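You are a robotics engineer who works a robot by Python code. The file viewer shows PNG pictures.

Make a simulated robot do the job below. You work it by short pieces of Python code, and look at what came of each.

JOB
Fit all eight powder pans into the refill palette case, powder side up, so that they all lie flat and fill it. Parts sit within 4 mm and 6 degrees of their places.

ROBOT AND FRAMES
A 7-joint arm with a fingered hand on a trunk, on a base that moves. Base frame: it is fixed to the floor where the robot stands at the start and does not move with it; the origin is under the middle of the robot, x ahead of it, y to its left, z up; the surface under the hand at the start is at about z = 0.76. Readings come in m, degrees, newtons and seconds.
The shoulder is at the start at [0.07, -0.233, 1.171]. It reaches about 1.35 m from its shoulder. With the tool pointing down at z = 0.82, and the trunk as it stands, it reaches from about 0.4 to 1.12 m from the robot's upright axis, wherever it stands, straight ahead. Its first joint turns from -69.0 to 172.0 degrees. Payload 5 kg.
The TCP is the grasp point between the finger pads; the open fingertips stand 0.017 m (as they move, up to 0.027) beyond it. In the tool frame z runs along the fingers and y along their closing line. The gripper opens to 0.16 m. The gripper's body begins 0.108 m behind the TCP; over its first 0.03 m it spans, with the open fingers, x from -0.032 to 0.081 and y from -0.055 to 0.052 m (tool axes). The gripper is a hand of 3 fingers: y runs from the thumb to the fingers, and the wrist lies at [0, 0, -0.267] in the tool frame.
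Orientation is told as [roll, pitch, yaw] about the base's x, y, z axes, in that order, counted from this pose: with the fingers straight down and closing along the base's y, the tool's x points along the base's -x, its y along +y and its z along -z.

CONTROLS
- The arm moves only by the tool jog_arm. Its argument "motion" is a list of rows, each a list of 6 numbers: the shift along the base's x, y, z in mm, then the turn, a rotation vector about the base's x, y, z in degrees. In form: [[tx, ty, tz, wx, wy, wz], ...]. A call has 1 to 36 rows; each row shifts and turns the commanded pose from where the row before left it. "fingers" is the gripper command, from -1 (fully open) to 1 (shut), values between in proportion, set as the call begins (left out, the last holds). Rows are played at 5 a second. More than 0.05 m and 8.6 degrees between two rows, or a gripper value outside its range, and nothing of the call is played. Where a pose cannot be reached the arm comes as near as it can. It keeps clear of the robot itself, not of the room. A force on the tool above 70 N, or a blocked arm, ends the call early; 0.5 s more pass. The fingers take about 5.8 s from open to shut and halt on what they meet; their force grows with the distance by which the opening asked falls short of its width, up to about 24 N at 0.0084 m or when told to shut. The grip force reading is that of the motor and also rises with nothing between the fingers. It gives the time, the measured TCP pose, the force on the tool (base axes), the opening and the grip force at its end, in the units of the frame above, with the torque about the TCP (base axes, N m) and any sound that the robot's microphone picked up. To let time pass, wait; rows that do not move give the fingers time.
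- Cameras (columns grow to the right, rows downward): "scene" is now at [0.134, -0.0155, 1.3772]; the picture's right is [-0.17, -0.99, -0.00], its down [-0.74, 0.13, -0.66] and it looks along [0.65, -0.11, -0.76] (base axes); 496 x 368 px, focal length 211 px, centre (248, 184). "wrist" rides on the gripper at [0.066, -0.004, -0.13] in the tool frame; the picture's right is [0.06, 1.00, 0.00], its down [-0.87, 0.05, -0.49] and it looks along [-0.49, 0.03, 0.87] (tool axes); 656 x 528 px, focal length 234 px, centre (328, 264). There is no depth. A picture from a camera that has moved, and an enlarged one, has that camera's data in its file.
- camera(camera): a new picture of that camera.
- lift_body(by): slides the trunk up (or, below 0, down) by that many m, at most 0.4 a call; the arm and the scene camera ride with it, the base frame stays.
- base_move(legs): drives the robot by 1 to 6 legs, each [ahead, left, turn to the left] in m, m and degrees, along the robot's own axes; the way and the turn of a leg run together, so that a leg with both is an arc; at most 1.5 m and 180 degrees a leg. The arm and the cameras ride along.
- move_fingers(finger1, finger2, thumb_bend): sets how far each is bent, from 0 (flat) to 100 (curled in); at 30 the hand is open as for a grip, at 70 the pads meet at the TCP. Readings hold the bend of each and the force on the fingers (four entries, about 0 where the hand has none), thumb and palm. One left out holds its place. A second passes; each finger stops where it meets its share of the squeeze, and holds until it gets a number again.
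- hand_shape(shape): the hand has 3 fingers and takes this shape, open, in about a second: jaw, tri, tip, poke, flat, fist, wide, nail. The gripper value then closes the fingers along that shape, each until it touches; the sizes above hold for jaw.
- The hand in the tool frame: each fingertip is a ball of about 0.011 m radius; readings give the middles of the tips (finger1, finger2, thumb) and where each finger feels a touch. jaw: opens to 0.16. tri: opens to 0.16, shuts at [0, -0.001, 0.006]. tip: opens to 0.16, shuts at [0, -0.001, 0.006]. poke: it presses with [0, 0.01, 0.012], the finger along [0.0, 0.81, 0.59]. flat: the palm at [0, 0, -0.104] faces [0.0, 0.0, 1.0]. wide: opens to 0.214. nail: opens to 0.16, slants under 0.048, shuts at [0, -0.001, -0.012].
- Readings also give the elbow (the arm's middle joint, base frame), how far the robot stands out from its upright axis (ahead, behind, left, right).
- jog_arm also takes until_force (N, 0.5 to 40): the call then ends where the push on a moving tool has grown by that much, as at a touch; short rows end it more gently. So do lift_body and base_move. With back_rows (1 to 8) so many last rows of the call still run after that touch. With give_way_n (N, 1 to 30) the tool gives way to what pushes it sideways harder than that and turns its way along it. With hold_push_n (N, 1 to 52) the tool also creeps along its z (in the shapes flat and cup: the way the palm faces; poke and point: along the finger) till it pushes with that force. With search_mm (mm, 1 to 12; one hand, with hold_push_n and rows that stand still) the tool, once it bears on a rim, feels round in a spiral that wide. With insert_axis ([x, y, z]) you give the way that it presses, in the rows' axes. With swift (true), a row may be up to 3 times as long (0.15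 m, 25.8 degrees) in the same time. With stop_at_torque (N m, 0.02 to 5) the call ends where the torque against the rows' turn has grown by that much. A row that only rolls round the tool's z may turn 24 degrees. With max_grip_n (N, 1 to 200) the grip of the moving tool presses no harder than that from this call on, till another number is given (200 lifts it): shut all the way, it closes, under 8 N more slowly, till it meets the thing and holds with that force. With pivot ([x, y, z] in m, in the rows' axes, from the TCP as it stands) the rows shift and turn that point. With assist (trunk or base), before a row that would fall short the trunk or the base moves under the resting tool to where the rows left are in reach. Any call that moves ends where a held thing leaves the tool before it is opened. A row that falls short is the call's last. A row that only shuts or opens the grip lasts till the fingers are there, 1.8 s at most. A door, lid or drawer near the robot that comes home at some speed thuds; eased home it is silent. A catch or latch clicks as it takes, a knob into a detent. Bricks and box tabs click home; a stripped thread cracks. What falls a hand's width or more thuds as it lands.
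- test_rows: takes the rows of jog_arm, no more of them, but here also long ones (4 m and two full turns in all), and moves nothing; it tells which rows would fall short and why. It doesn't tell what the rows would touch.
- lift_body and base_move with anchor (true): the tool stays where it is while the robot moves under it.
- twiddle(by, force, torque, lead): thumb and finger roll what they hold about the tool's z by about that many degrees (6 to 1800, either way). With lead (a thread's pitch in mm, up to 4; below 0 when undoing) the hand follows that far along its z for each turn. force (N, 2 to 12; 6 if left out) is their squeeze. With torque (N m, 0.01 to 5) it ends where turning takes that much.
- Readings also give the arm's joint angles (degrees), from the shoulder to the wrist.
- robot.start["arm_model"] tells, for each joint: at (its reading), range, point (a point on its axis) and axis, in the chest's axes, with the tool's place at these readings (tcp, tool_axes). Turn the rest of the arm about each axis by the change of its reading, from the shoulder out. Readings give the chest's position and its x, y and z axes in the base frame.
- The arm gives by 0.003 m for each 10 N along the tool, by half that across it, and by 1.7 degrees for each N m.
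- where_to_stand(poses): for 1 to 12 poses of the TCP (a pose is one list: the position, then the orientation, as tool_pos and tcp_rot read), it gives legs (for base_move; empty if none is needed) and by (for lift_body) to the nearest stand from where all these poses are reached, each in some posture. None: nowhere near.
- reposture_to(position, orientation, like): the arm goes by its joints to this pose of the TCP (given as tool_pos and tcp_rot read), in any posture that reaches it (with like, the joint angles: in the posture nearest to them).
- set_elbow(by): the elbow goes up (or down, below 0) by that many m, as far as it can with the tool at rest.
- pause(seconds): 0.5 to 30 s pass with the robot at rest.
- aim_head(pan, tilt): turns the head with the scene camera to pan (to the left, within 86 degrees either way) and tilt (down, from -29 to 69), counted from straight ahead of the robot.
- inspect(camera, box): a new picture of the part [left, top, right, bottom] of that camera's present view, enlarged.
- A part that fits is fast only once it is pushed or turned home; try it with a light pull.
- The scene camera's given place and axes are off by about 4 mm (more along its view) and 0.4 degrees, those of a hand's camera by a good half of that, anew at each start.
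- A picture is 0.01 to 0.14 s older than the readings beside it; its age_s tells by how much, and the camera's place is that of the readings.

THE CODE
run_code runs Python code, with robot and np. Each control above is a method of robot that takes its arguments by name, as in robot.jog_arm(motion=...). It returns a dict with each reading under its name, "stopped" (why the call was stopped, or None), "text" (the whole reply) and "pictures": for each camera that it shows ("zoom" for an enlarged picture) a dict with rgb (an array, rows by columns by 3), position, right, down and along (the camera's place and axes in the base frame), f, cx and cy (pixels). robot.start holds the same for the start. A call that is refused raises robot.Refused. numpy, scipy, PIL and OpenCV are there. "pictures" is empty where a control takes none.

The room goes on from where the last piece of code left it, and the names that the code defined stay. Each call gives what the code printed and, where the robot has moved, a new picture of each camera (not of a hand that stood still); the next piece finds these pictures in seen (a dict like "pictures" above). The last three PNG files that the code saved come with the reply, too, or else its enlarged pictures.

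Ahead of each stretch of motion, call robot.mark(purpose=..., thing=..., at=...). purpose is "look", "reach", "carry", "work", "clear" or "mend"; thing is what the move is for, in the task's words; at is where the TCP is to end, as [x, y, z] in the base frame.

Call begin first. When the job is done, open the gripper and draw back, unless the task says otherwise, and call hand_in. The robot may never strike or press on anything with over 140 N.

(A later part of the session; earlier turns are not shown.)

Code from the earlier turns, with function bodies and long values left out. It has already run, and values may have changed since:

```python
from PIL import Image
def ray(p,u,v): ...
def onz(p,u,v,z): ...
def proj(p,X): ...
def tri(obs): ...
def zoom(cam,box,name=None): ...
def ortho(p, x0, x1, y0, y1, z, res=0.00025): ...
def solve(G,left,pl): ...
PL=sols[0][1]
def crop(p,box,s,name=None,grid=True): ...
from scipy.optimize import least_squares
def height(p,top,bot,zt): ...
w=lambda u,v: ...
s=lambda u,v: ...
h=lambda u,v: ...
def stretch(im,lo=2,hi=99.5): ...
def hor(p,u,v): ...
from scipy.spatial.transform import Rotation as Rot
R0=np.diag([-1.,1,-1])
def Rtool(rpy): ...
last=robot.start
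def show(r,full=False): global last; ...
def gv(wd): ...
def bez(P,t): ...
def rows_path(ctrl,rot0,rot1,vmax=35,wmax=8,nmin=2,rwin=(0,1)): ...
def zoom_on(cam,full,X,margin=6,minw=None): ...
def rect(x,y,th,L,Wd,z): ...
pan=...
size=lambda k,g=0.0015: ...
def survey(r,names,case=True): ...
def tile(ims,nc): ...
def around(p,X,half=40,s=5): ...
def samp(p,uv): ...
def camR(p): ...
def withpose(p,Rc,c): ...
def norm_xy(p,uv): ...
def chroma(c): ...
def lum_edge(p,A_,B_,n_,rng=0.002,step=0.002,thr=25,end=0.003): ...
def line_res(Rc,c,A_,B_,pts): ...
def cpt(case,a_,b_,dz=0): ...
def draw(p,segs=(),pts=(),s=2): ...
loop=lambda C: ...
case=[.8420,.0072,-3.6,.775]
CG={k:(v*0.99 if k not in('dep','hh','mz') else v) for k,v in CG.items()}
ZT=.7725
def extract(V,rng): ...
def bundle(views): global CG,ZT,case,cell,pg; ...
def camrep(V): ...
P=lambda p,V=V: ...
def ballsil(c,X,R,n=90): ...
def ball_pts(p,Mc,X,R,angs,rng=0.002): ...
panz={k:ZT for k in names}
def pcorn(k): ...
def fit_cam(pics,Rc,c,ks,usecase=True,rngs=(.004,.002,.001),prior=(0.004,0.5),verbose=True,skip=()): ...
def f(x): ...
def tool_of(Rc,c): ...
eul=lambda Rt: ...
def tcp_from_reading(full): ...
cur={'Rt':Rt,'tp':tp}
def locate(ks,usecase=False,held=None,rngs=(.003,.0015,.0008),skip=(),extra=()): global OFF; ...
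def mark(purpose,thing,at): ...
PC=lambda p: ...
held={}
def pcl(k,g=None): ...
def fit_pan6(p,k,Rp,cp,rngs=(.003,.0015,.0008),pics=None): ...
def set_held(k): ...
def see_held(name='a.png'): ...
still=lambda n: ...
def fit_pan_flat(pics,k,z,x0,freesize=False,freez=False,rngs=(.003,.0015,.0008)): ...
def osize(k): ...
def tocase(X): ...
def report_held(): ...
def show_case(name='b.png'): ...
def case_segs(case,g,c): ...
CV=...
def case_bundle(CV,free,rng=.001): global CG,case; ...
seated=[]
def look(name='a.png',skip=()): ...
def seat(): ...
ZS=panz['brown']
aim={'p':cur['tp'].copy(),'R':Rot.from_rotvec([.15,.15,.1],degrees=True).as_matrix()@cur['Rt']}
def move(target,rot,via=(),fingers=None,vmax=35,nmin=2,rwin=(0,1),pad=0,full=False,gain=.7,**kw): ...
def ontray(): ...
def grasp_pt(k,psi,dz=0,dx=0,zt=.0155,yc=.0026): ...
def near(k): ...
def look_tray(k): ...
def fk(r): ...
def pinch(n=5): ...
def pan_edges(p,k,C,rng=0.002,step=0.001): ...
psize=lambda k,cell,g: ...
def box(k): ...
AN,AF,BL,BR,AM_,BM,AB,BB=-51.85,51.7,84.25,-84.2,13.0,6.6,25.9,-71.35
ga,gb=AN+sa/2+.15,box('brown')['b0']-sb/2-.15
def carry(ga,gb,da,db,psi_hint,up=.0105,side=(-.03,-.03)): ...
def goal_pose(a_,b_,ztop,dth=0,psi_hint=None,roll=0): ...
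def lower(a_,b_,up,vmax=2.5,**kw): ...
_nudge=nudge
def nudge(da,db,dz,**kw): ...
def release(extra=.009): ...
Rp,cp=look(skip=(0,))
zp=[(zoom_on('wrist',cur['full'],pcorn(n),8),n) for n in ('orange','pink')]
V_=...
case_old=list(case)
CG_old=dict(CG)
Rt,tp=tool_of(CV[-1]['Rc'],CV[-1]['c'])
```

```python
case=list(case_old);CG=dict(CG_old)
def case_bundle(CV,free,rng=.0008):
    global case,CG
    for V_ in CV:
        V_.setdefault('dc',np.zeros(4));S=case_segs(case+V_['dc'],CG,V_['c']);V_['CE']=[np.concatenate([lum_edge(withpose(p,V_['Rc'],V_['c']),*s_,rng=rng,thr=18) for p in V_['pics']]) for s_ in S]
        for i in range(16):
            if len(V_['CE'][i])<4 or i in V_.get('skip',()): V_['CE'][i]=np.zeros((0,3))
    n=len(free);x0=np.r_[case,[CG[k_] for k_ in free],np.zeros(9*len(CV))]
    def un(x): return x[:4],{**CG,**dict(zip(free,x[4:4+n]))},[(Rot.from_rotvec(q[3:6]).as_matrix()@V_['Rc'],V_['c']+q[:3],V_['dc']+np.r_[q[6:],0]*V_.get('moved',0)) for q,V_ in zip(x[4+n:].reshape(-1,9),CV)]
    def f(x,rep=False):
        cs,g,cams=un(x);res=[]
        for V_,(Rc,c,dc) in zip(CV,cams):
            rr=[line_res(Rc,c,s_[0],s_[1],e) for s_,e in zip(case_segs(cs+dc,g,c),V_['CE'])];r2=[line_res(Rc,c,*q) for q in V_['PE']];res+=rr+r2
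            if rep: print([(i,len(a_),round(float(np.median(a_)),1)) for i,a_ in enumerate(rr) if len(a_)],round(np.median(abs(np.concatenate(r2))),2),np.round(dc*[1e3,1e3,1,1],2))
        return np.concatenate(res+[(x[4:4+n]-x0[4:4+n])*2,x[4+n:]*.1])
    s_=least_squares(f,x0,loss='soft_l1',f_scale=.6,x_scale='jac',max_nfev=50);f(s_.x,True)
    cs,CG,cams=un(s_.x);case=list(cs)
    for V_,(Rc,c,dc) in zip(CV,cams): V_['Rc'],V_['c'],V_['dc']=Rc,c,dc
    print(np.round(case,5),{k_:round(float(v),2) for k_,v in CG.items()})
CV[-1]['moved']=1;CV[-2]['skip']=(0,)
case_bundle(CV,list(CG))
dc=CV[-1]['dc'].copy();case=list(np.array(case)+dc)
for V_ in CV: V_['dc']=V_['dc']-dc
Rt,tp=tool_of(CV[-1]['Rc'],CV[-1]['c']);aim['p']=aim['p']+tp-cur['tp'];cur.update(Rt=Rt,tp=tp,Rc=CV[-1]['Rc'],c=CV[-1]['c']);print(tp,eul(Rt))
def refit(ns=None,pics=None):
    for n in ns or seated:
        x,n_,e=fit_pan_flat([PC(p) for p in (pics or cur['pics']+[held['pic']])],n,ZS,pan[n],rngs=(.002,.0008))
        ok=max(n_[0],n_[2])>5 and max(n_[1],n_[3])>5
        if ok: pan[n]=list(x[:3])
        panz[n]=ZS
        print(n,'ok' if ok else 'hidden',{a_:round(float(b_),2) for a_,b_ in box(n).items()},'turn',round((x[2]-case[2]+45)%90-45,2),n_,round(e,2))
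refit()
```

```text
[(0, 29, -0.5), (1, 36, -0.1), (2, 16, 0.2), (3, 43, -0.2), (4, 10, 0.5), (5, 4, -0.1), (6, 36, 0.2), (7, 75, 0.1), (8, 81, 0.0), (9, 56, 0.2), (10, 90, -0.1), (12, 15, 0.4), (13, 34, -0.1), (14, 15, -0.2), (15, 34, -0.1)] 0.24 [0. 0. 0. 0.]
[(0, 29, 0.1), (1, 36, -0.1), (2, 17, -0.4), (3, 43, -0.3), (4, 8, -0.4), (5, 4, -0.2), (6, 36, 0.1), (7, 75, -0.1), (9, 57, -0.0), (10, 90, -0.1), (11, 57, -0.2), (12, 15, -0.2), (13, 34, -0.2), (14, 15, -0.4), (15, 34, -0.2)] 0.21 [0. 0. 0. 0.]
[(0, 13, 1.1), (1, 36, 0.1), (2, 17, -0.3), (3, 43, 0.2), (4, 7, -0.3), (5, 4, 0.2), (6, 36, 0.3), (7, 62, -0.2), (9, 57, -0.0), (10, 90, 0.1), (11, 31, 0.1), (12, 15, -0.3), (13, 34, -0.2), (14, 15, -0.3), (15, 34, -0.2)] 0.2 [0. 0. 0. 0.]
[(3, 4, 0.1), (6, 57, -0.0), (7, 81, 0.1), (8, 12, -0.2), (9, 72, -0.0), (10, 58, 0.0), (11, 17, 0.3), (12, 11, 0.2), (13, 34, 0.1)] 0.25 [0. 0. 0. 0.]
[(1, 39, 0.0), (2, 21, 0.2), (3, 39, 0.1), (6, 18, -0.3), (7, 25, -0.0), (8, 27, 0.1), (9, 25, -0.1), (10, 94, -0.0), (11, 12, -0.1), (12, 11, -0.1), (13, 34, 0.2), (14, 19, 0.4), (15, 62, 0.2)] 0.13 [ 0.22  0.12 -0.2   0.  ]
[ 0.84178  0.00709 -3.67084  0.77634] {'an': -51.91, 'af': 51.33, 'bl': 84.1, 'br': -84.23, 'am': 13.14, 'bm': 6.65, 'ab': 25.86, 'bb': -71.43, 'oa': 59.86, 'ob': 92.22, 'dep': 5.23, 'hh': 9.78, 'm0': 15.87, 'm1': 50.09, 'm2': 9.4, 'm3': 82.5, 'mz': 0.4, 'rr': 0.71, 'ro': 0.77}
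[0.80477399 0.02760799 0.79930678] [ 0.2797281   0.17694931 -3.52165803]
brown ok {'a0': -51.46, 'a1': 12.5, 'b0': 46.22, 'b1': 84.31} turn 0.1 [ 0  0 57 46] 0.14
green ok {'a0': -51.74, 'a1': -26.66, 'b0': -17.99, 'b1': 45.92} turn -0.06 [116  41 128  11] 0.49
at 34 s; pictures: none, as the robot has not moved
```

```python
OG=.0007
def reach(k,psi,wd,dx=0,yc=.0026,zt=.0159,rwin=(.12,.85),go=True):
    mark('reach',k+' powder pan',grasp_pt(k,psi,dx=dx));T=grasp_pt(k,psi,.005,dx=dx,yc=yc,zt=zt);s_=cur['tp']
    move(T,[0,0,psi],via=[s_+[0,-.003,.03],s_+[-.03,-.04,.035],T+[0,0,.045],T+[0,0,.03]],fingers=gv(wd),vmax=40,rwin=rwin)
    look_tray(k)
    if go: sink(k,psi,dx,yc,zt)
def sink(k,psi,dx=0,yc=.0026,zt=.0159):
    move(grasp_pt(k,psi,dx=dx,yc=yc,zt=zt-.0002),[0,0,psi],gain=1)
    look_tray(k)
k='yellow';psi=pan[k][2]
reach(k,psi,.024)
if .0150<held['c'][2]<.0164 and abs(held['c'][0])<.002: pinch()
```

```text
stopped: None | clock 37.5 | tool_pos [0.5286, -0.1972, 0.796] | tcp_rot [-0.1, 0.1, 34.8] | force [-0.3, 0.5, 0.8] | width 0.0242 | finger_force 0.0 | finger forces [0.0, 0.0, 0.1, 0.0, 0.1, 0.0] | fingertips [[0.0146, 0.0219, 0.0062], [-0.0153, 0.0223, 0.0049], [0.0, -0.0233, 0.0053]]
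{"joints allow a turn about the tool's z of": [110.0, -220.0]}
aim [ 532.96 -199.58  797.61] [ 0.    0.   34.78] 13 rows
fit n 512 med|r| 0.19 shift [1.1  2.23 0.29] rot [ 0.09  0.05 -0.03]
TCP [ 533.38 -198.54  798.86] [3.00e-02 9.00e-02 3.47e+01] OFF [ 5.36 -0.08  2.78]
pan in tool [ 0.89 -3.22 22.15]
stopped: None | clock 38.3 | tool_pos [0.5301, -0.1979, 0.7895] | tcp_rot [-0.1, 0.2, 34.7] | force [-0.2, -0.1, 0.6] | width 0.0246 | finger_force 0.1 | finger forces [0.0, 0.0, 0.1, 0.1, 0.1, 0.0] | fingertips [[0.0146, 0.0219, 0.0062], [-0.0153, 0.0223, 0.0049], [0.0, -0.0233, 0.0053]]
{"joints allow a turn about the tool's z of": [110.0, -220.0]}
aim [ 532.96 -199.58  792.41] [ 0.    0.   34.78] 2 rows
fit n 465 med|r| 0.16 shift [-0.64 -0.2  -0.9 ] rot [0.25 0.05 0.04]
TCP [ 533.63 -200.23  791.25] [2.000e-02 1.100e-01 3.467e+01] OFF [4.59 0.31 2.01]
pan in tool [ 0.14 -1.69 14.55]
at 38 s; pictures: scene, wrist, a.png
```

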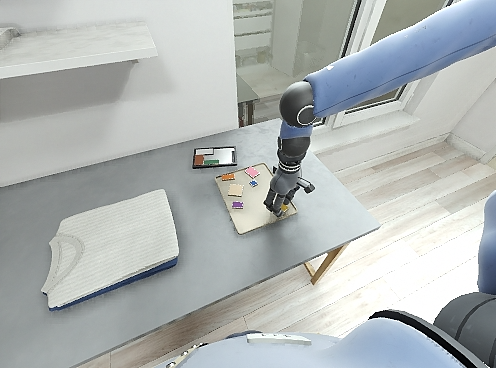

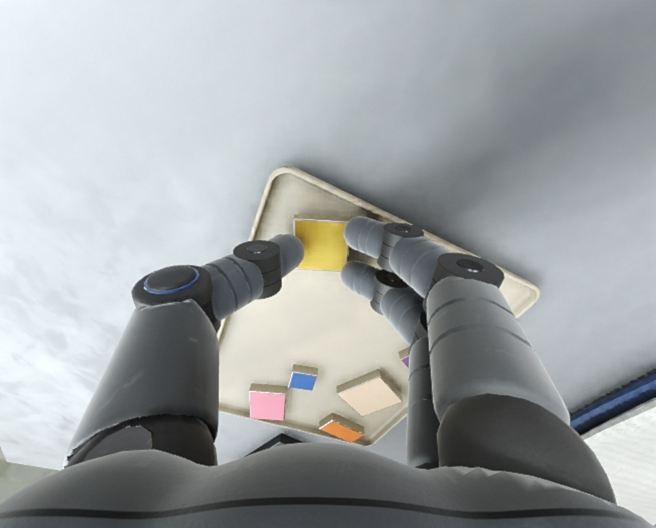

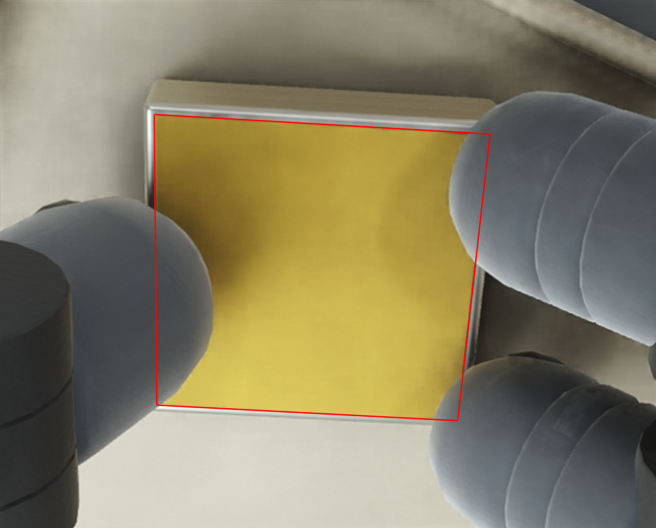

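```python
CMD=cur['tp']-np.array([-.1,2.1,2.2])/1e3
BIAS={'tray':np.array([-1.1,2.1,2.35])/1e3,'case':np.array([-1.4,1.1,1.95])/1e3}
reg=lambda X:'case' if X[0]>.77 else 'tray'
def move(target,rot,via=(),fingers=None,vmax=35,nmin=2,rwin=(0,1),pad=0,full=False,gain=.3,**kw):
    global CMD
    e=cur['tp']-CMD;g=reg(cur['tp']);BIAS[g]=BIAS[g]+gain*(e-BIAS[g]);b1=BIAS[reg(target)]
    print('err',np.round(e*1e3,2),'bias',np.round(b1*1e3,2))
    bR=Rot.from_rotvec(.2*Rot.from_matrix(cur['Rt']@aim['R'].T).as_rotvec()).as_matrix()@aim['R']
    rows=rows_path([CMD+b1,*via,target],eul(bR),rot,vmax=vmax,nmin=nmin,rwin=rwin)+[[0]*6]*pad
    if fingers is not None: kw['fingers']=fingers
    r=show(robot.jog_arm(motion=rows,**kw),full);print('aim',np.round(np.array(target)*1e3,2),np.round(rot,2),len(rows),'rows')
    CMD=CMD+np.sum(rows,0)[:3]/1e3
    cur['tp']=np.array(target);cur['Rt']=Rtool(rot);aim.update(p=cur['tp'].copy(),R=cur['Rt'].copy());return r
def nudge(da,db,dz,**kw):
    global CMD
    r=_nudge(da,db,dz,**kw);CMD=CMD+cpt(case,da,db,dz)-cpt(case,0,0);return r
def sink(k,psi,dx=0,yc=.0026,zt=.0159):
    move(grasp_pt(k,psi,dx=dx,yc=yc,zt=zt-.0001),[0,0,psi]);look_tray(k)
sink(k,psi)
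if .0150<held['c'][2]<.0164 and abs(held['c'][0])<.002:
    pinch()
    if min(last['finger forces'][:2])>1.5:
        sa,sb=osize(k);ga,gb=(box('green')['a1']+13.2)/2,box('brown')['b0']-sb/2-.25
        carry(ga,gb,0,-4,0,up=.011,side=(-.015,-.04))
```

```text
err [-0.1  2.1  2.2] bias [-0.8  2.1  2.3]
stopped: None | clock 39.0 | tool_pos [0.5285, -0.1971, 0.7907] | tcp_rot [-0.1, 0.1, 34.7] | force [0.3, -0.1, -0.6] | width 0.0246 | finger_force 0.1 | finger forces [0.0, 0.0, 0.0, 0.0, 0.0, 0.0] | fingertips [[0.0146, 0.0219, 0.0062], [-0.0153, 0.0223, 0.0049], [0.0, -0.0233, 0.0053]]
{"joints allow a turn about the tool's z of": [110.0, -220.0]}
aim [ 532.96 -199.58  792.51] [ 0.    0.   34.78] 2 rows
fit n 485 med|r| 0.19 shift [-0.22 -0.73  0.11] rot [0.19 0.13 0.  ]
TCP [ 532.58 -199.17  792.41] [ 0.04  0.09 34.71] OFF [4.07 0.02 2.13]
pan in tool [-0.11 -3.16 15.7 ]
stopped: None | clock 40.1 | tool_pos [0.5286, -0.1972, 0.7907] | tcp_rot [-0.1, 0.2, 34.7] | force [0.9, 0.1, 0.4] | width 0.015 | finger_force 5.0 | finger forces [2.5, 1.7, 0.0, 0.0, 4.2, 0.0] | fingertips [[0.0155, 0.0182, 0.0074], [-0.0152, 0.0181, 0.0061], [0.0005, -0.0199, 0.0051]]
{'mean force': [0.12, 0.26, 0.2], 'touch': [[0.0139, 0.0162, 0.0184], [-0.014, 0.016, 0.0175], [-0.0009, -0.023, 0.0189]], "joints allow a turn about the tool's z of": [110.0, -220.0]}
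in hand [-0.19 -3.74 15.82] normal tilt (tool x,y) [0.31 0.12] yaw -0.1 [[21, 49, 15, 36]] 0.06
err [-1.18  2.5   2.21] bias [-1.4   1.1   1.95]
stopped: None | clock 43.8 | tool_pos [0.8323, 0.0365, 0.8051] | tcp_rot [-0.2, -0.1, -3.4] | force [0.1, 0.0, -0.4] | width 0.015 | finger_force 5.5 | finger forces [2.3, 1.9, 0.0, 0.0, 4.3, 0.1] | fingertips [[0.0155, 0.0182, 0.0074], [-0.0152, 0.0181, 0.0061], [0.0005, -0.0199, 0.0051]]
{'touch': [[0.0145, 0.0158, 0.0181], [-0.0147, 0.0158, 0.0193], [0.0001, -0.0227, 0.0197]], "joints allow a turn about the tool's z of": [100.0, -260.0]}
aim [836.93  34.13 806.35] [ 0.    0.   -3.77] 16 rows
fit n 610 med|r| 0.24 shift [ 0.15 -2.43  0.32] rot [ 0.15  0.02 -0.05]
TCP [836.63  34.31 806.29] [-0.28 -0.06 -3.54] OFF [ 4.17 -2.13  2.42]
in hand [-0.16 -3.75 15.82] normal tilt (tool x,y) [ 0.03 -0.35] yaw -0.04 [[20, 49, 15, 36]] 0.13
yellow centre a,b [-7.   22.86] above seat 10.96 turn 0.29 a [-26.18 -25.99  11.99  12.18] b [ 3.67  3.87 41.85 42.04] corner z [11.01 10.95 10.91 10.96]
goal -6.68 26.78
at 44 s; pictures: scene, wrist, a.png
```

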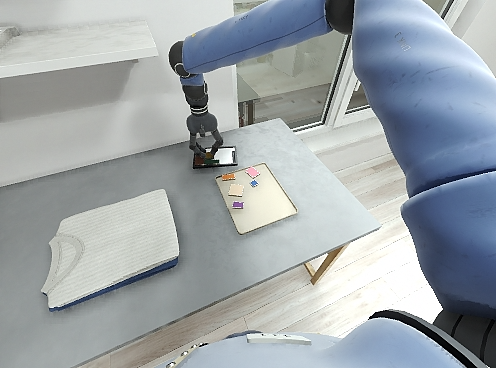

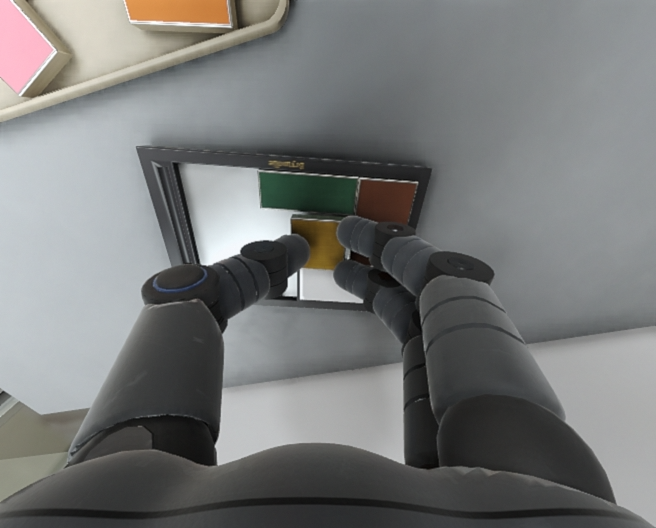

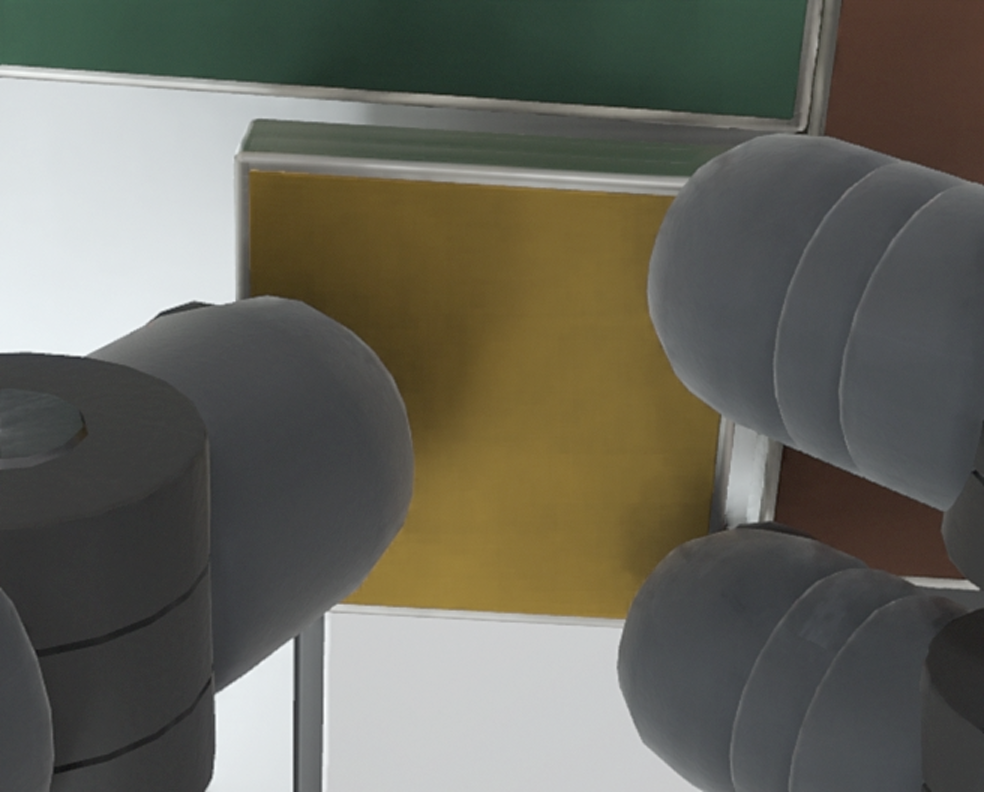

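```python
refit()
x,n_,e=fit_pan_flat([PC(zoom_on('wrist',cur['full'],pcorn('green'),8))],'green',ZS,pan['green'],freez=True);print('green z',(x[3]-ZS)*1e3,n_,e)
ga,gb=(box('green')['a1']+13.2)/2,box('brown')['b0']-sb/2-.25
lower(ga+.1,gb-.15,3.8)
```

```text
brown ok {'a0': -51.58, 'a1': 12.58, 'b0': 46.14, 'b1': 84.43} turn 0.1 [26 34 54 21] 0.21
green ok {'a0': -51.84, 'a1': -26.62, 'b0': -18.08, 'b1': 46.01} turn -0.0 [126  29  71  21] 0.35
green z -0.11565144472658329 [60 21 60 21] 0.2884930150659182
err [-1.7   1.28  1.89] bias [-1.49  1.15  1.93]
stopped: None | clock 45.2 | tool_pos [0.834, 0.042, 0.7967] | tcp_rot [-0.3, -0.1, -3.9] | force [-0.1, -1.5, -0.7] | width 0.015 | finger_force 4.8 | finger forces [2.1, 1.6, 0.1, 0.0, 4.7, 0.0] | fingertips [[0.0155, 0.0182, 0.0074], [-0.0152, 0.0181, 0.0061], [0.0005, -0.0199, 0.0051]]
{'mean force': [0.01, -1.06, -0.34], 'touch': [[0.0137, 0.0163, 0.0185], [-0.0143, 0.016, 0.0182], [0.0005, -0.0235, 0.0186]], "joints allow a turn about the tool's z of": [100.0, -260.0]}
aim [837.3   37.99 799.15] [ 0.    0.   -3.84] 7 rows
fit n 605 med|r| 0.32 shift [ 0.   -0.43  0.05] rot [ 0.12  0.02 -0.02]
TCP [837.36  38.43 798.95] [-0.22 -0.09 -3.95] OFF [ 4.12 -2.32  2.43]
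in hand [-0.14 -3.8  15.78] normal tilt (tool x,y) [-0.04 -0.29] yaw -0.01 [[20, 49, 15, 36]] 0.12
yellow centre a,b [-6.58 26.98] above seat 3.65 turn -0.08 a [-25.69 -25.64  12.48  12.54] b [ 7.87  7.92 46.04 46.1 ] corner z [3.7  3.66 3.61 3.65]
goal -6.71 26.8
at 45 s; pictures: scene, wrist, a.png
```

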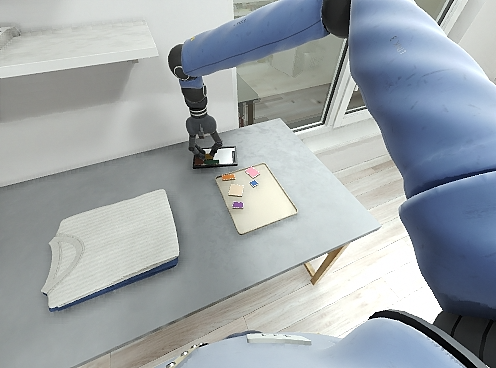

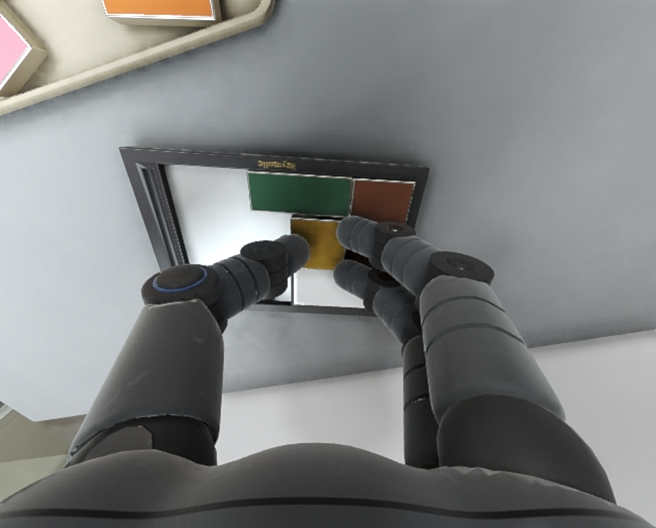

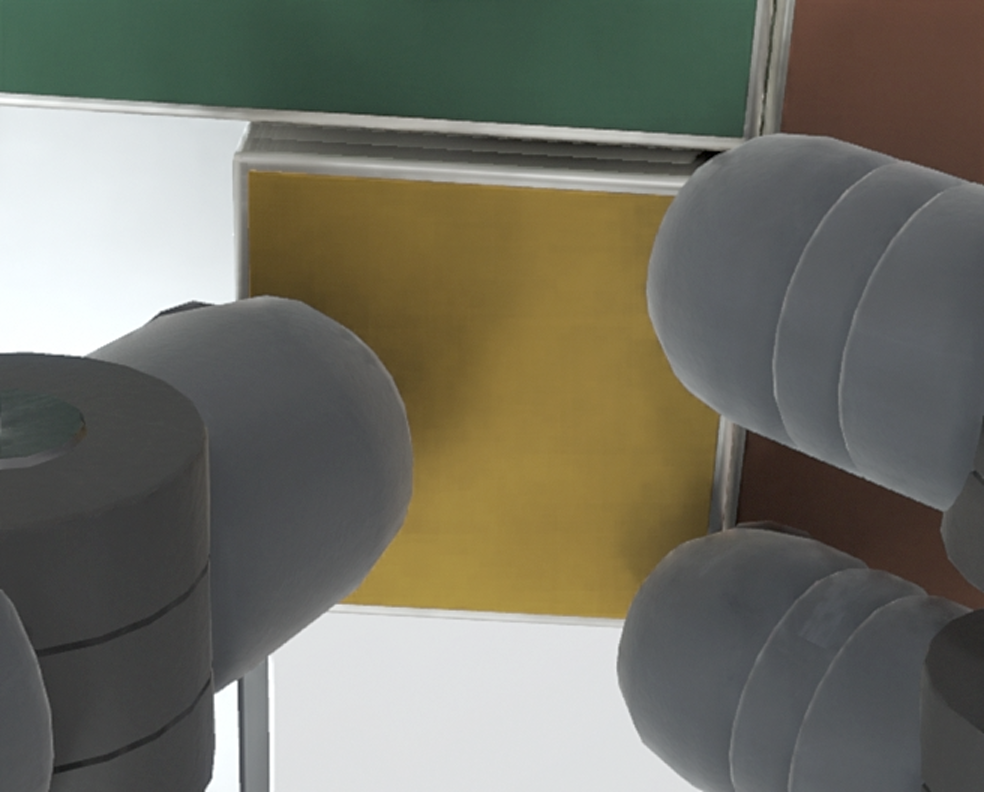

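```python
release();refit()
cp=cur['tp']+cur['Rt']@held['c']
if abs(cp[2]-ZS)<.0007:
    k='orange';psi=pan[k][2]
    reach(k,psi,.010,dx=.006,yc=.0045,go=False,rwin=(.1,.9))
    p=zoom('scene',[200,150,260,195]);Image.fromarray((255*(p['rgb']/255.)**0.7).astype(np.uint8)).resize((992,736),Image.LANCZOS).save('c.png')
```

```text
stopped: None | clock 46.1 | tool_pos [0.834, 0.0425, 0.7969] | tcp_rot [-0.2, -0.1, -3.9] | force [-0.2, -0.5, 0.1] | width 0.024 | finger_force 0.1 | finger forces [0.1, 0.1, 0.0, 0.0, 0.0, 0.0] | fingertips [[0.0147, 0.0226, 0.0063], [-0.0151, 0.0235, 0.0062], [-0.0004, -0.0236, 0.0051]]
{'mean force': [0.03, -0.25, -0.05], "joints allow a turn about the tool's z of": [100.0, -260.0]}
fit n 671 med|r| 0.29 shift [ 0.15 -0.13  0.04] rot [ 0.1   0.04 -0.03]
TCP [837.45  38.95 799.25] [-0.2  -0.09 -3.97] OFF [ 4.17 -2.28  2.41]
in hand [ 0.49 -4.97 19.85] normal tilt (tool x,y) [-0.08 -0.42] yaw 0.1 [[57, 57, 20, 47]] 0.13
yellow centre a,b [-7.16 26.33] above seat -0.11 turn 0.01 a [-26.25 -26.24  11.93  11.93] b [ 7.24  7.24 45.41 45.41] corner z [-0.04 -0.04 -0.18 -0.18]
flat fit [-7.16 26.33] z-seat -0.09 [34 34 12 28] 0.14
{'a0': np.float64(-26.26), 'a1': np.float64(11.94), 'b0': np.float64(7.23), 'b1': np.float64(45.43)}
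brown ok {'a0': -51.59, 'a1': 12.52, 'b0': 46.16, 'b1': 84.36} turn -0.02 [24 34 74  8] 0.15
green ok {'a0': -51.85, 'a1': -26.63, 'b0': -18.09, 'b1': 46.0} turn 0.01 [125  32  72  21] 0.35
yellow ok {'a0': -26.31, 'a1': 11.91, 'b0': 7.21, 'b1': 45.43} turn -0.07 [99 68 30 84] 0.17
err [-1.34  2.12  2.03] bias [-0.91  2.22  2.28]
stopped: None | clock 49.9 | tool_pos [0.7008, -0.039, 0.7953] | tcp_rot [0.0, -0.2, 88.4] | force [-1.3, -0.2, -0.1] | width 0.0113 | finger_force 0.2 | finger forces [0.1, 0.1, 0.0, 0.1, 0.0, 0.1] | fingertips [[0.0152, 0.0149, 0.0061], [-0.0151, 0.0151, 0.0064], [-0.0004, -0.0172, 0.0042]]
{"joints allow a turn about the tool's z of": [180.0, -170.0]}
aim [705.64 -41.44 797.61] [ 0.    0.   88.45] 18 rows
fit n 494 med|r| 0.18 shift [-2.51  1.99  0.32] rot [-0.15  0.07 -0.02]
TCP [704.06 -41.53 797.25] [-0.09 -0.13 88.36] OFF [ 1.53 -0.63  2.55]
pan in tool [-6.1  -6.03 20.57]
at 50 s; pictures: scene, wrist, a.png, c.png
```

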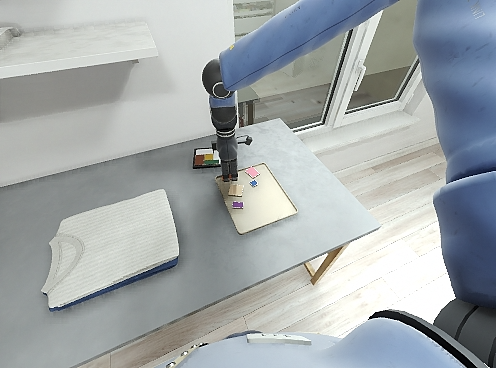

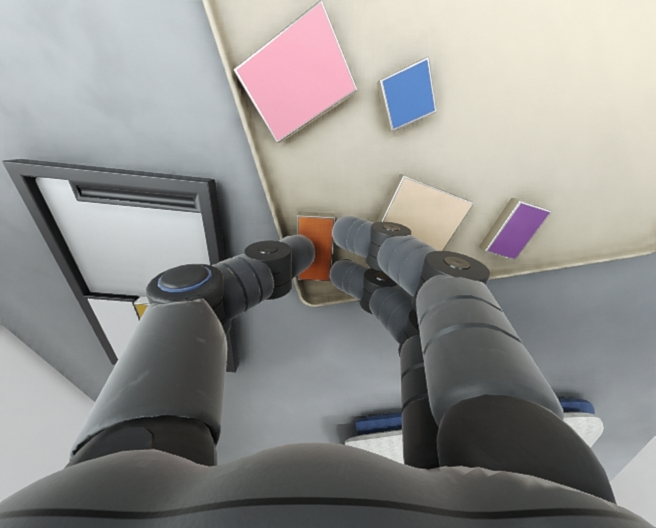

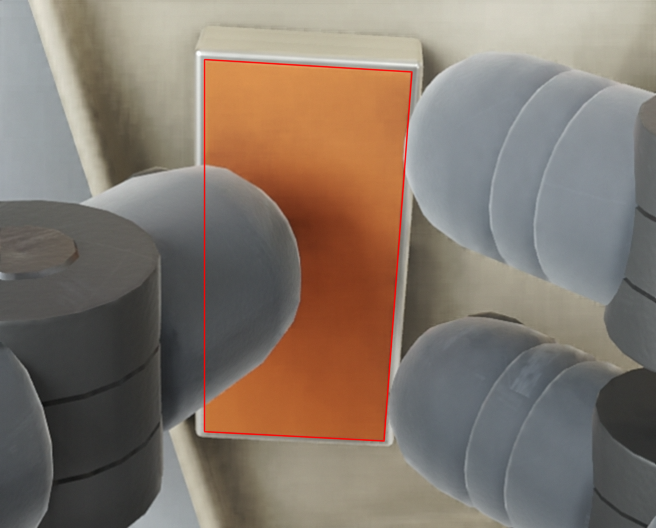

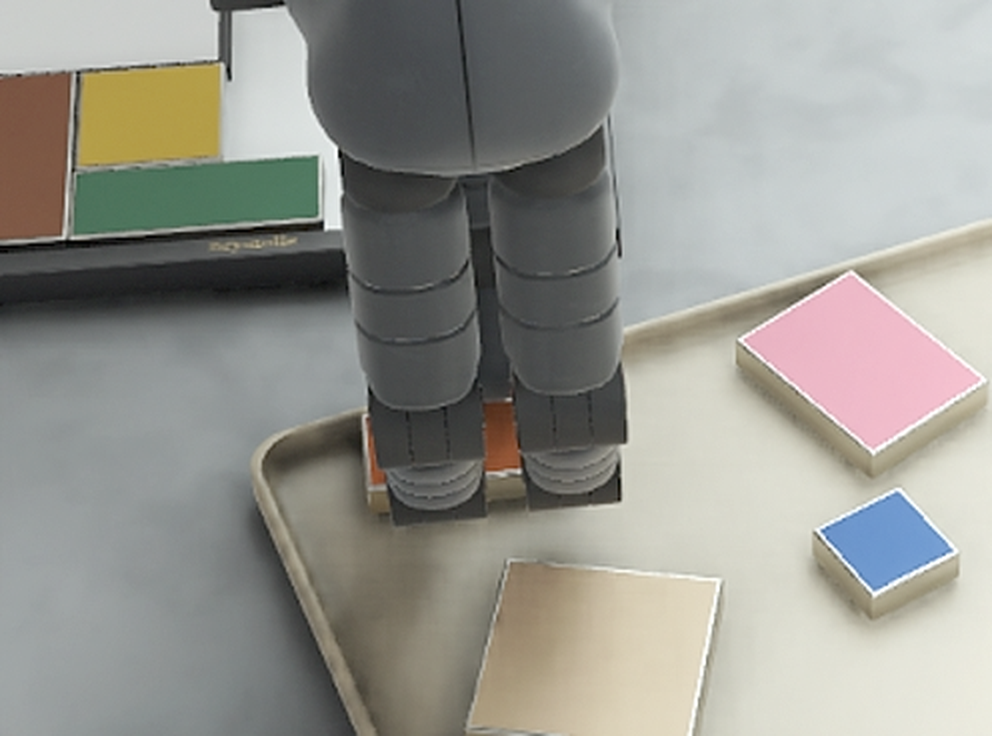

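```python
def add_case_view(ns):
    pics=[zoom_on('wrist',cur['full'],rect(*cpt(case,a_,b_)[:2],case[2],.064,.096,case[3]),3) for a_,b_ in ((-30,45),(-30,-45),(30,45),(30,-45))]
    V_=dict(pics=[p for p in pics if p is not None],pp=[(zoom_on('wrist',cur['full'],pcorn(n),8),n) for n in ns],Rc=cur['Rc'],c=cur['c'],moved=1)
    V_['PE']=[(s_[0],s_[1],e) for p,k_ in V_['pp'] for s_,e in zip(loop(pcorn(k_)),pan_edges(PC(p),k_,pcorn(k_),.0015)) if len(e)>2];CV.append(V_)
def rebase(newcase):
    global case
    ab={n:(tocase(pan[n][:2]),pan[n][2]-case[2]) for n in seated};case=list(newcase)
    for n,(p_,t_) in ab.items(): pan[n]=[*cpt(case,*p_)[:2],t_+case[2]]
add_case_view(['pink','blue','cream','orange']);c_old=list(case)
case_bundle(CV,[],rng=.002);case_bundle(CV,list(CG))
dc=CV[-1]['dc'].copy();newc=np.array(case)+dc
for V_ in CV: V_['dc']=V_['dc']-dc
case=c_old;rebase(newc);BIAS['case'][:2]+=newc[:2]-c_old[:2];print('case moved',(newc-c_old)*[1e3,1e3,1,1e3])
Image.fromarray(tile([draw(withpose(p,CV[-1]['Rc'],CV[-1]['c']),case_segs(case,CG,CV[-1]['c']),s=1) for p in CV[-1]['pics']],2)).save('b.png')
move(grasp_pt(k,psi,dx=.006,yc=.0048,zt=.0159),[0,0,psi],gain=.7,nmin=3);look_tray(k)
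```

```text
[(0, 29, -0.5), (1, 36, -0.1), (2, 16, 0.2), (3, 43, -0.2), (4, 10, 0.5), (5, 4, -0.1), (6, 36, 0.2), (7, 75, 0.1), (8, 81, 0.0), (9, 56, 0.2), (10, 90, -0.1), (12, 15, 0.4), (13, 34, -0.1), (14, 15, -0.2), (15, 34, -0.1)] 0.23 [-0.22 -0.12  0.2   0.  ]
[(0, 29, 0.1), (1, 36, -0.1), (2, 17, -0.4), (3, 43, -0.3), (4, 8, -0.5), (5, 4, -0.2), (6, 36, 0.0), (7, 75, -0.1), (8, 6, -0.8), (9, 57, 0.0), (10, 90, -0.1), (11, 57, -0.2), (12, 15, -0.2), (13, 34, -0.2), (14, 15, -0.4), (15, 34, -0.2)] 0.21 [-0.22 -0.12  0.2   0.  ]
[(0, 15, 1.2), (1, 36, 0.1), (2, 17, -0.3), (3, 43, 0.2), (4, 7, -0.3), (5, 4, 0.1), (6, 36, 0.2), (7, 62, -0.2), (8, 4, 0.0), (9, 57, 0.0), (10, 90, 0.1), (11, 35, 0.2), (12, 15, -0.3), (13, 34, -0.3), (14, 15, -0.3), (15, 34, -0.2)] 0.19 [-0.22 -0.12  0.2   0.  ]
[(1, 4, 2.6), (2, 4, -1.8), (3, 5, 0.2), (6, 54, -0.0), (7, 81, -0.0), (8, 21, -14.2), (9, 71, -0.0), (10, 60, 0.0), (11, 19, 0.2), (12, 11, 0.2), (13, 34, 0.2)] 0.29 [-0.22 -0.12  0.2   0.  ]
[(1, 44, 0.2), (2, 21, 0.2), (3, 49, 0.2), (6, 19, -0.5), (7, 64, 9.8), (8, 27, 0.2), (9, 31, 0.1), (10, 94, 0.1), (11, 16, 0.2), (12, 13, -0.3), (13, 34, 0.2), (14, 19, 0.4), (15, 62, -0.0)] 0.16 [ 0.03 -0.   -0.01  0.  ]
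[(1, 12, -9.2), (2, 51, 0.1), (3, 55, 0.3), (4, 7, -1.1), (5, 4, 0.4), (6, 68, 0.4), (7, 42, -0.2), (8, 9, -0.1), (9, 71, 0.2), (10, 99, 0.3), (11, 5, -0.1), (13, 37, 0.2), (14, 30, 0.0), (15, 10, 0.1)] 0.23 [-0.08  0.28  0.02  0.  ]
[ 0.84201  0.00721 -3.87849  0.77639] {'an': -51.91, 'af': 51.33, 'bl': 84.1, 'br': -84.23, 'am': 13.14, 'bm': 6.65, 'ab': 25.86, 'bb': -71.43, 'oa': 59.86, 'ob': 92.22, 'dep': 5.23, 'hh': 9.78, 'm0': 15.87, 'm1': 50.09, 'm2': 9.4, 'm3': 82.5, 'mz': 0.4, 'rr': 0.71, 'ro': 0.77}
[(0, 29, -0.6), (1, 36, -0.1), (2, 16, 0.2), (3, 43, -0.2), (4, 10, 0.8), (5, 4, -0.2), (6, 36, 0.1), (7, 75, 0.1), (8, 82, 0.0), (9, 56, 0.2), (10, 90, -0.2), (12, 15, 0.4), (13, 34, -0.1), (14, 15, -0.2), (15, 34, -0.1)] 0.23 [-0.22 -0.12  0.2   0.  ]
[(0, 29, 0.1), (1, 36, -0.1), (2, 17, -0.4), (3, 43, -0.4), (4, 8, -0.1), (5, 4, -0.3), (6, 36, -0.1), (7, 75, -0.1), (9, 57, -0.1), (10, 90, -0.1), (11, 57, -0.2), (12, 15, -0.2), (13, 34, -0.3), (14, 15, -0.3), (15, 34, -0.2)] 0.21 [-0.22 -0.12  0.2   0.  ]
[(0, 14, 1.2), (1, 36, 0.1), (2, 17, -0.4), (3, 43, 0.1), (4, 7, 0.2), (5, 4, 0.0), (6, 36, 0.1), (7, 62, -0.2), (9, 57, -0.1), (10, 90, 0.1), (11, 33, 0.1), (12, 15, -0.3), (13, 34, -0.4), (14, 15, -0.3), (15, 34, -0.2)] 0.2 [-0.22 -0.12  0.2   0.  ]
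[(6, 57, -0.1), (7, 82, 0.1), (8, 5, -0.4), (9, 72, -0.0), (10, 58, -0.0), (11, 17, 0.2), (12, 11, 0.1), (13, 34, 0.1), (14, 4, -1.0)] 0.28 [-0.22 -0.12  0.2   0.  ]
[(1, 38, 0.0), (2, 21, 0.1), (3, 32, -0.1), (6, 16, -0.5), (7, 27, 0.0), (8, 28, 0.0), (9, 27, -0.1), (10, 94, -0.1), (11, 11, -0.1), (12, 13, -0.1), (13, 34, 0.1), (14, 19, 0.4), (15, 62, 0.2)] 0.14 [ 0. -0.  0.  0.]
[(2, 51, 0.1), (3, 58, 0.1), (4, 7, -0.3), (5, 4, 0.1), (6, 68, 0.1), (7, 33, -0.2), (8, 6, -0.1), (9, 80, 0.0), (10, 102, 0.1), (13, 36, 0.2), (14, 31, 0.1), (15, 12, 0.1)] 0.23 [-0.07  0.31  0.02  0.  ]
[ 0.84204  0.00722 -3.86772  0.77644] {'an': -51.95, 'af': 51.28, 'bl': 84.08, 'br': -84.35, 'am': 13.11, 'bm': 6.63, 'ab': 25.84, 'bb': -71.41, 'oa': 59.93, 'ob': 92.28, 'dep': 5.29, 'hh': 9.78, 'm0': 15.87, 'm1': 50.07, 'm2': 9.39, 'm3': 82.52, 'mz': 0.33, 'rr': 0.78, 'ro': 0.99}
case moved [-0.0277591   0.3176613   0.02981993  0.09183476]
err [-2.49  2.13  1.92] bias [-2.02  2.15  2.03]
stopped: None | clock 50.8 | tool_pos [0.7023, -0.0397, 0.7893] | tcp_rot [-0.1, -0.2, 88.2] | force [-0.2, -1.1, 0.0] | width 0.0113 | finger_force 0.0 | finger forces [0.0, 0.1, 0.0, 0.0, 0.0, 0.1] | fingertips [[0.0152, 0.0149, 0.0061], [-0.0151, 0.0151, 0.0064], [-0.0004, -0.0172, 0.0042]]
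{"joints allow a turn about the tool's z of": [180.0, -170.0]}
aim [705.34 -41.43 792.61] [ 0.    0.   88.45] 3 rows
fit n 445 med|r| 0.23 shift [ 1.85  1.27 -0.26] rot [-0.14  0.05 -0.03]
TCP [705.86 -41.86 792.22] [-0.09 -0.14 88.3 ] OFF [3.31 0.32 2.11]
pan in tool [-6.39 -4.22 15.54]
at 51 s; pictures: scene, wrist, b.png, a.png
```

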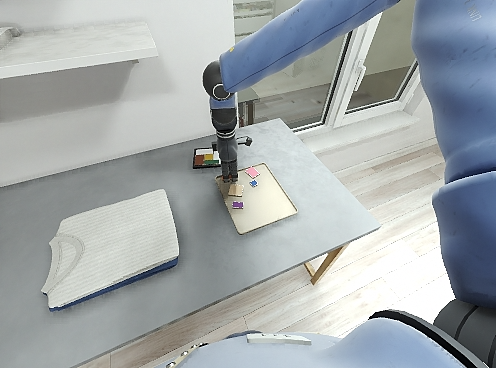

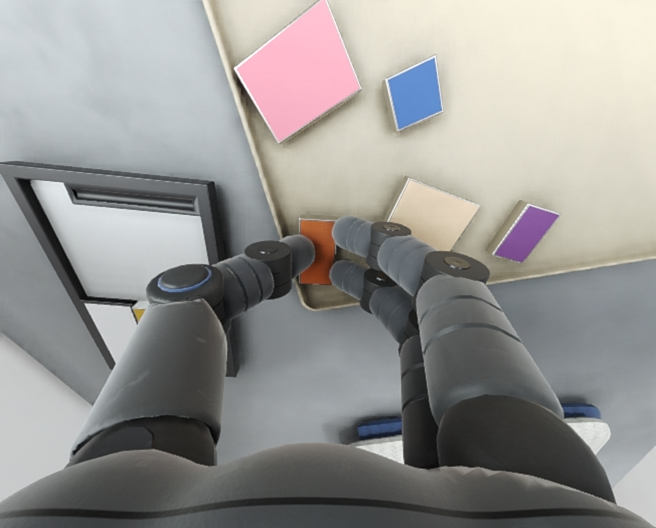

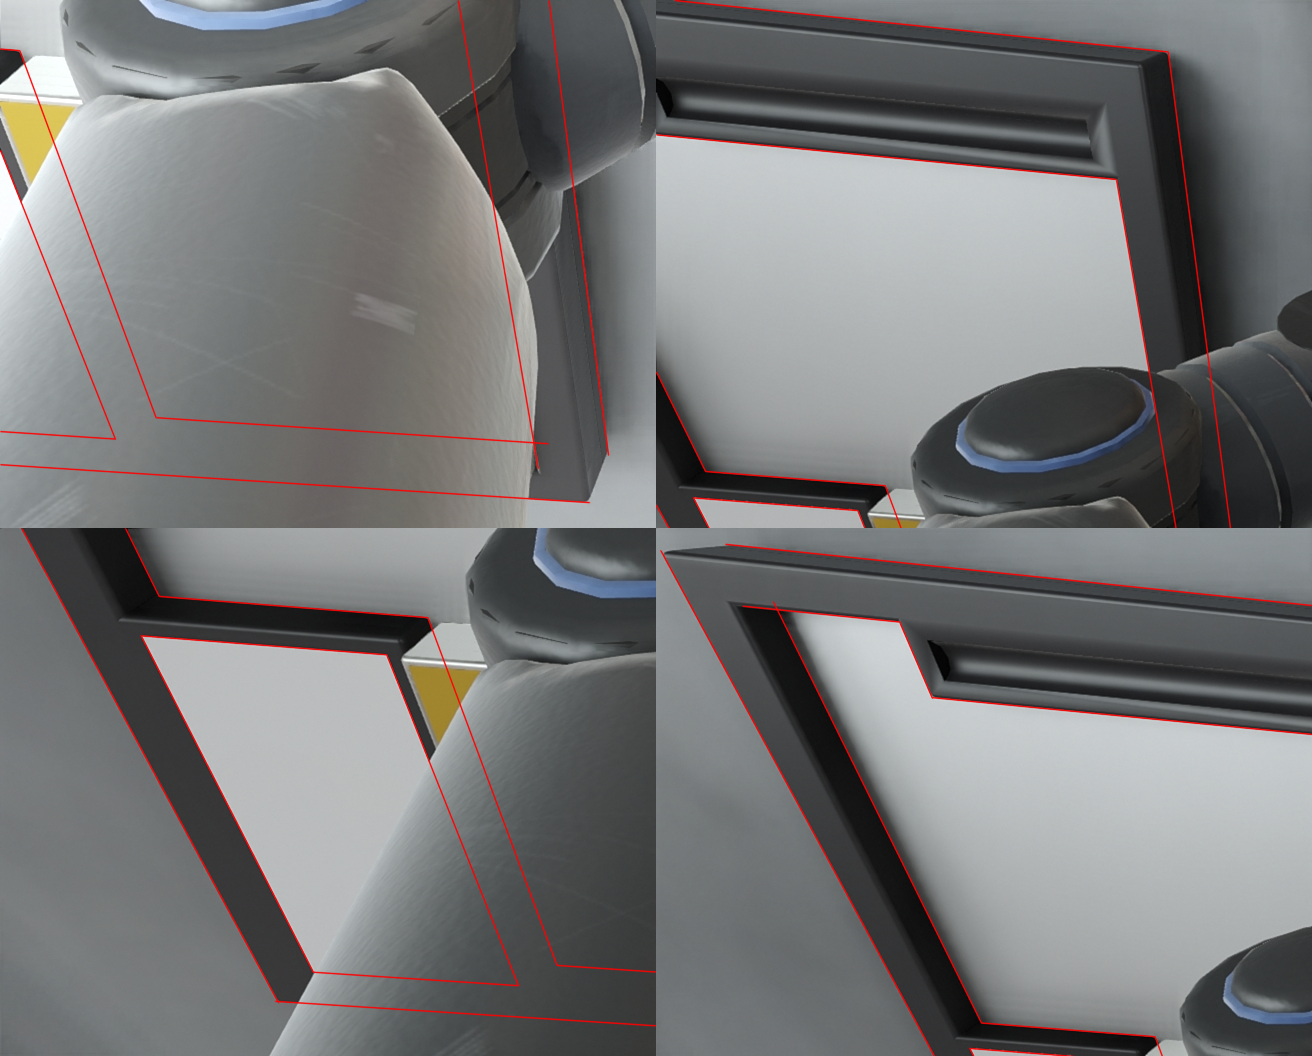

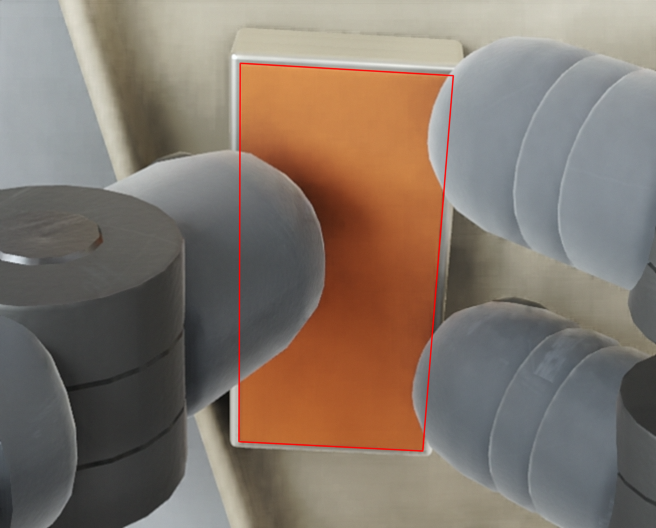

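```python
pinch()
if min(last['finger forces'][:2])>1.2:
    sa,sb=osize(k);ga,gb=(25.85+51.7)/2,BR+sb/2+.2
    carry(ga,gb,-1.5,17,86,up=.009,side=(-.03,0))
    show_case()
```

```text
stopped: None | clock 51.8 | tool_pos [0.7023, -0.0399, 0.7895] | tcp_rot [-0.1, -0.2, 88.2] | force [0.0, 0.8, -0.2] | width 0.0026 | finger_force 5.2 | finger forces [2.1, 1.7, 0.0, 0.0, 3.9, 0.0] | fingertips [[0.0155, 0.012, 0.0059], [-0.0153, 0.0112, 0.0062], [0.0002, -0.0143, 0.0052]]
{'mean force': [0.02, 0.19, 0.32], 'touch': [[0.0151, 0.0092, 0.0178], [-0.0156, 0.0082, 0.0186], [-0.0015, -0.0164, 0.0188]], "joints allow a turn about the tool's z of": [180.0, -170.0]}
in hand [-6.32 -3.67 15.37] normal tilt (tool x,y) [-0.2  -0.71] yaw -0.09 [[19, 26, 25, 29]] 0.1
err [-1.49  1.72  1.64] bias [-1.47  1.76  1.96]
stopped: None | clock 53.8 | tool_pos [0.8692, -0.0416, 0.7997] | tcp_rot [0.3, 0.0, 86.4] | force [0.4, -1.3, 0.2] | width 0.0031 | finger_force 4.6 | finger forces [2.0, 1.9, 0.1, 0.1, 3.9, 0.1] | fingertips [[0.0155, 0.012, 0.0059], [-0.0146, 0.012, 0.0065], [0.0002, -0.0143, 0.0052]]
{'touch': [[0.0137, 0.008, 0.0188], [-0.013, 0.0093, 0.0176], [-0.0014, -0.0159, 0.0186]], "joints allow a turn about the tool's z of": [190.0, -160.0]}
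aim [872.3  -42.38 803.9 ] [ 0.    0.   86.24] 8 rows
fit n 810 med|r| 0.22 shift [-1.38 -0.16  1.03] rot [-0.08  0.13  0.1 ]
TCP [872.22 -43.51 802.74] [ 0.38  0.2  86.41] OFF [ 1.51 -0.03  3.04]
in hand [-6.43 -3.62 15.54] normal tilt (tool x,y) [ 0.08 -0.92] yaw -0.01 [[19, 26, 25, 29]] 0.08
orange centre a,b [ 37.09 -42.5 ] above seat 7.63 turn 0.24 a [24.38 24.59 49.59 49.8 ] b [-68.12 -68.01 -16.99 -16.88] corner z [7.86 7.97 7.39 7.29]
goal 38.78 -58.43
at 54 s; pictures: scene, wrist, a.png, b.png
```

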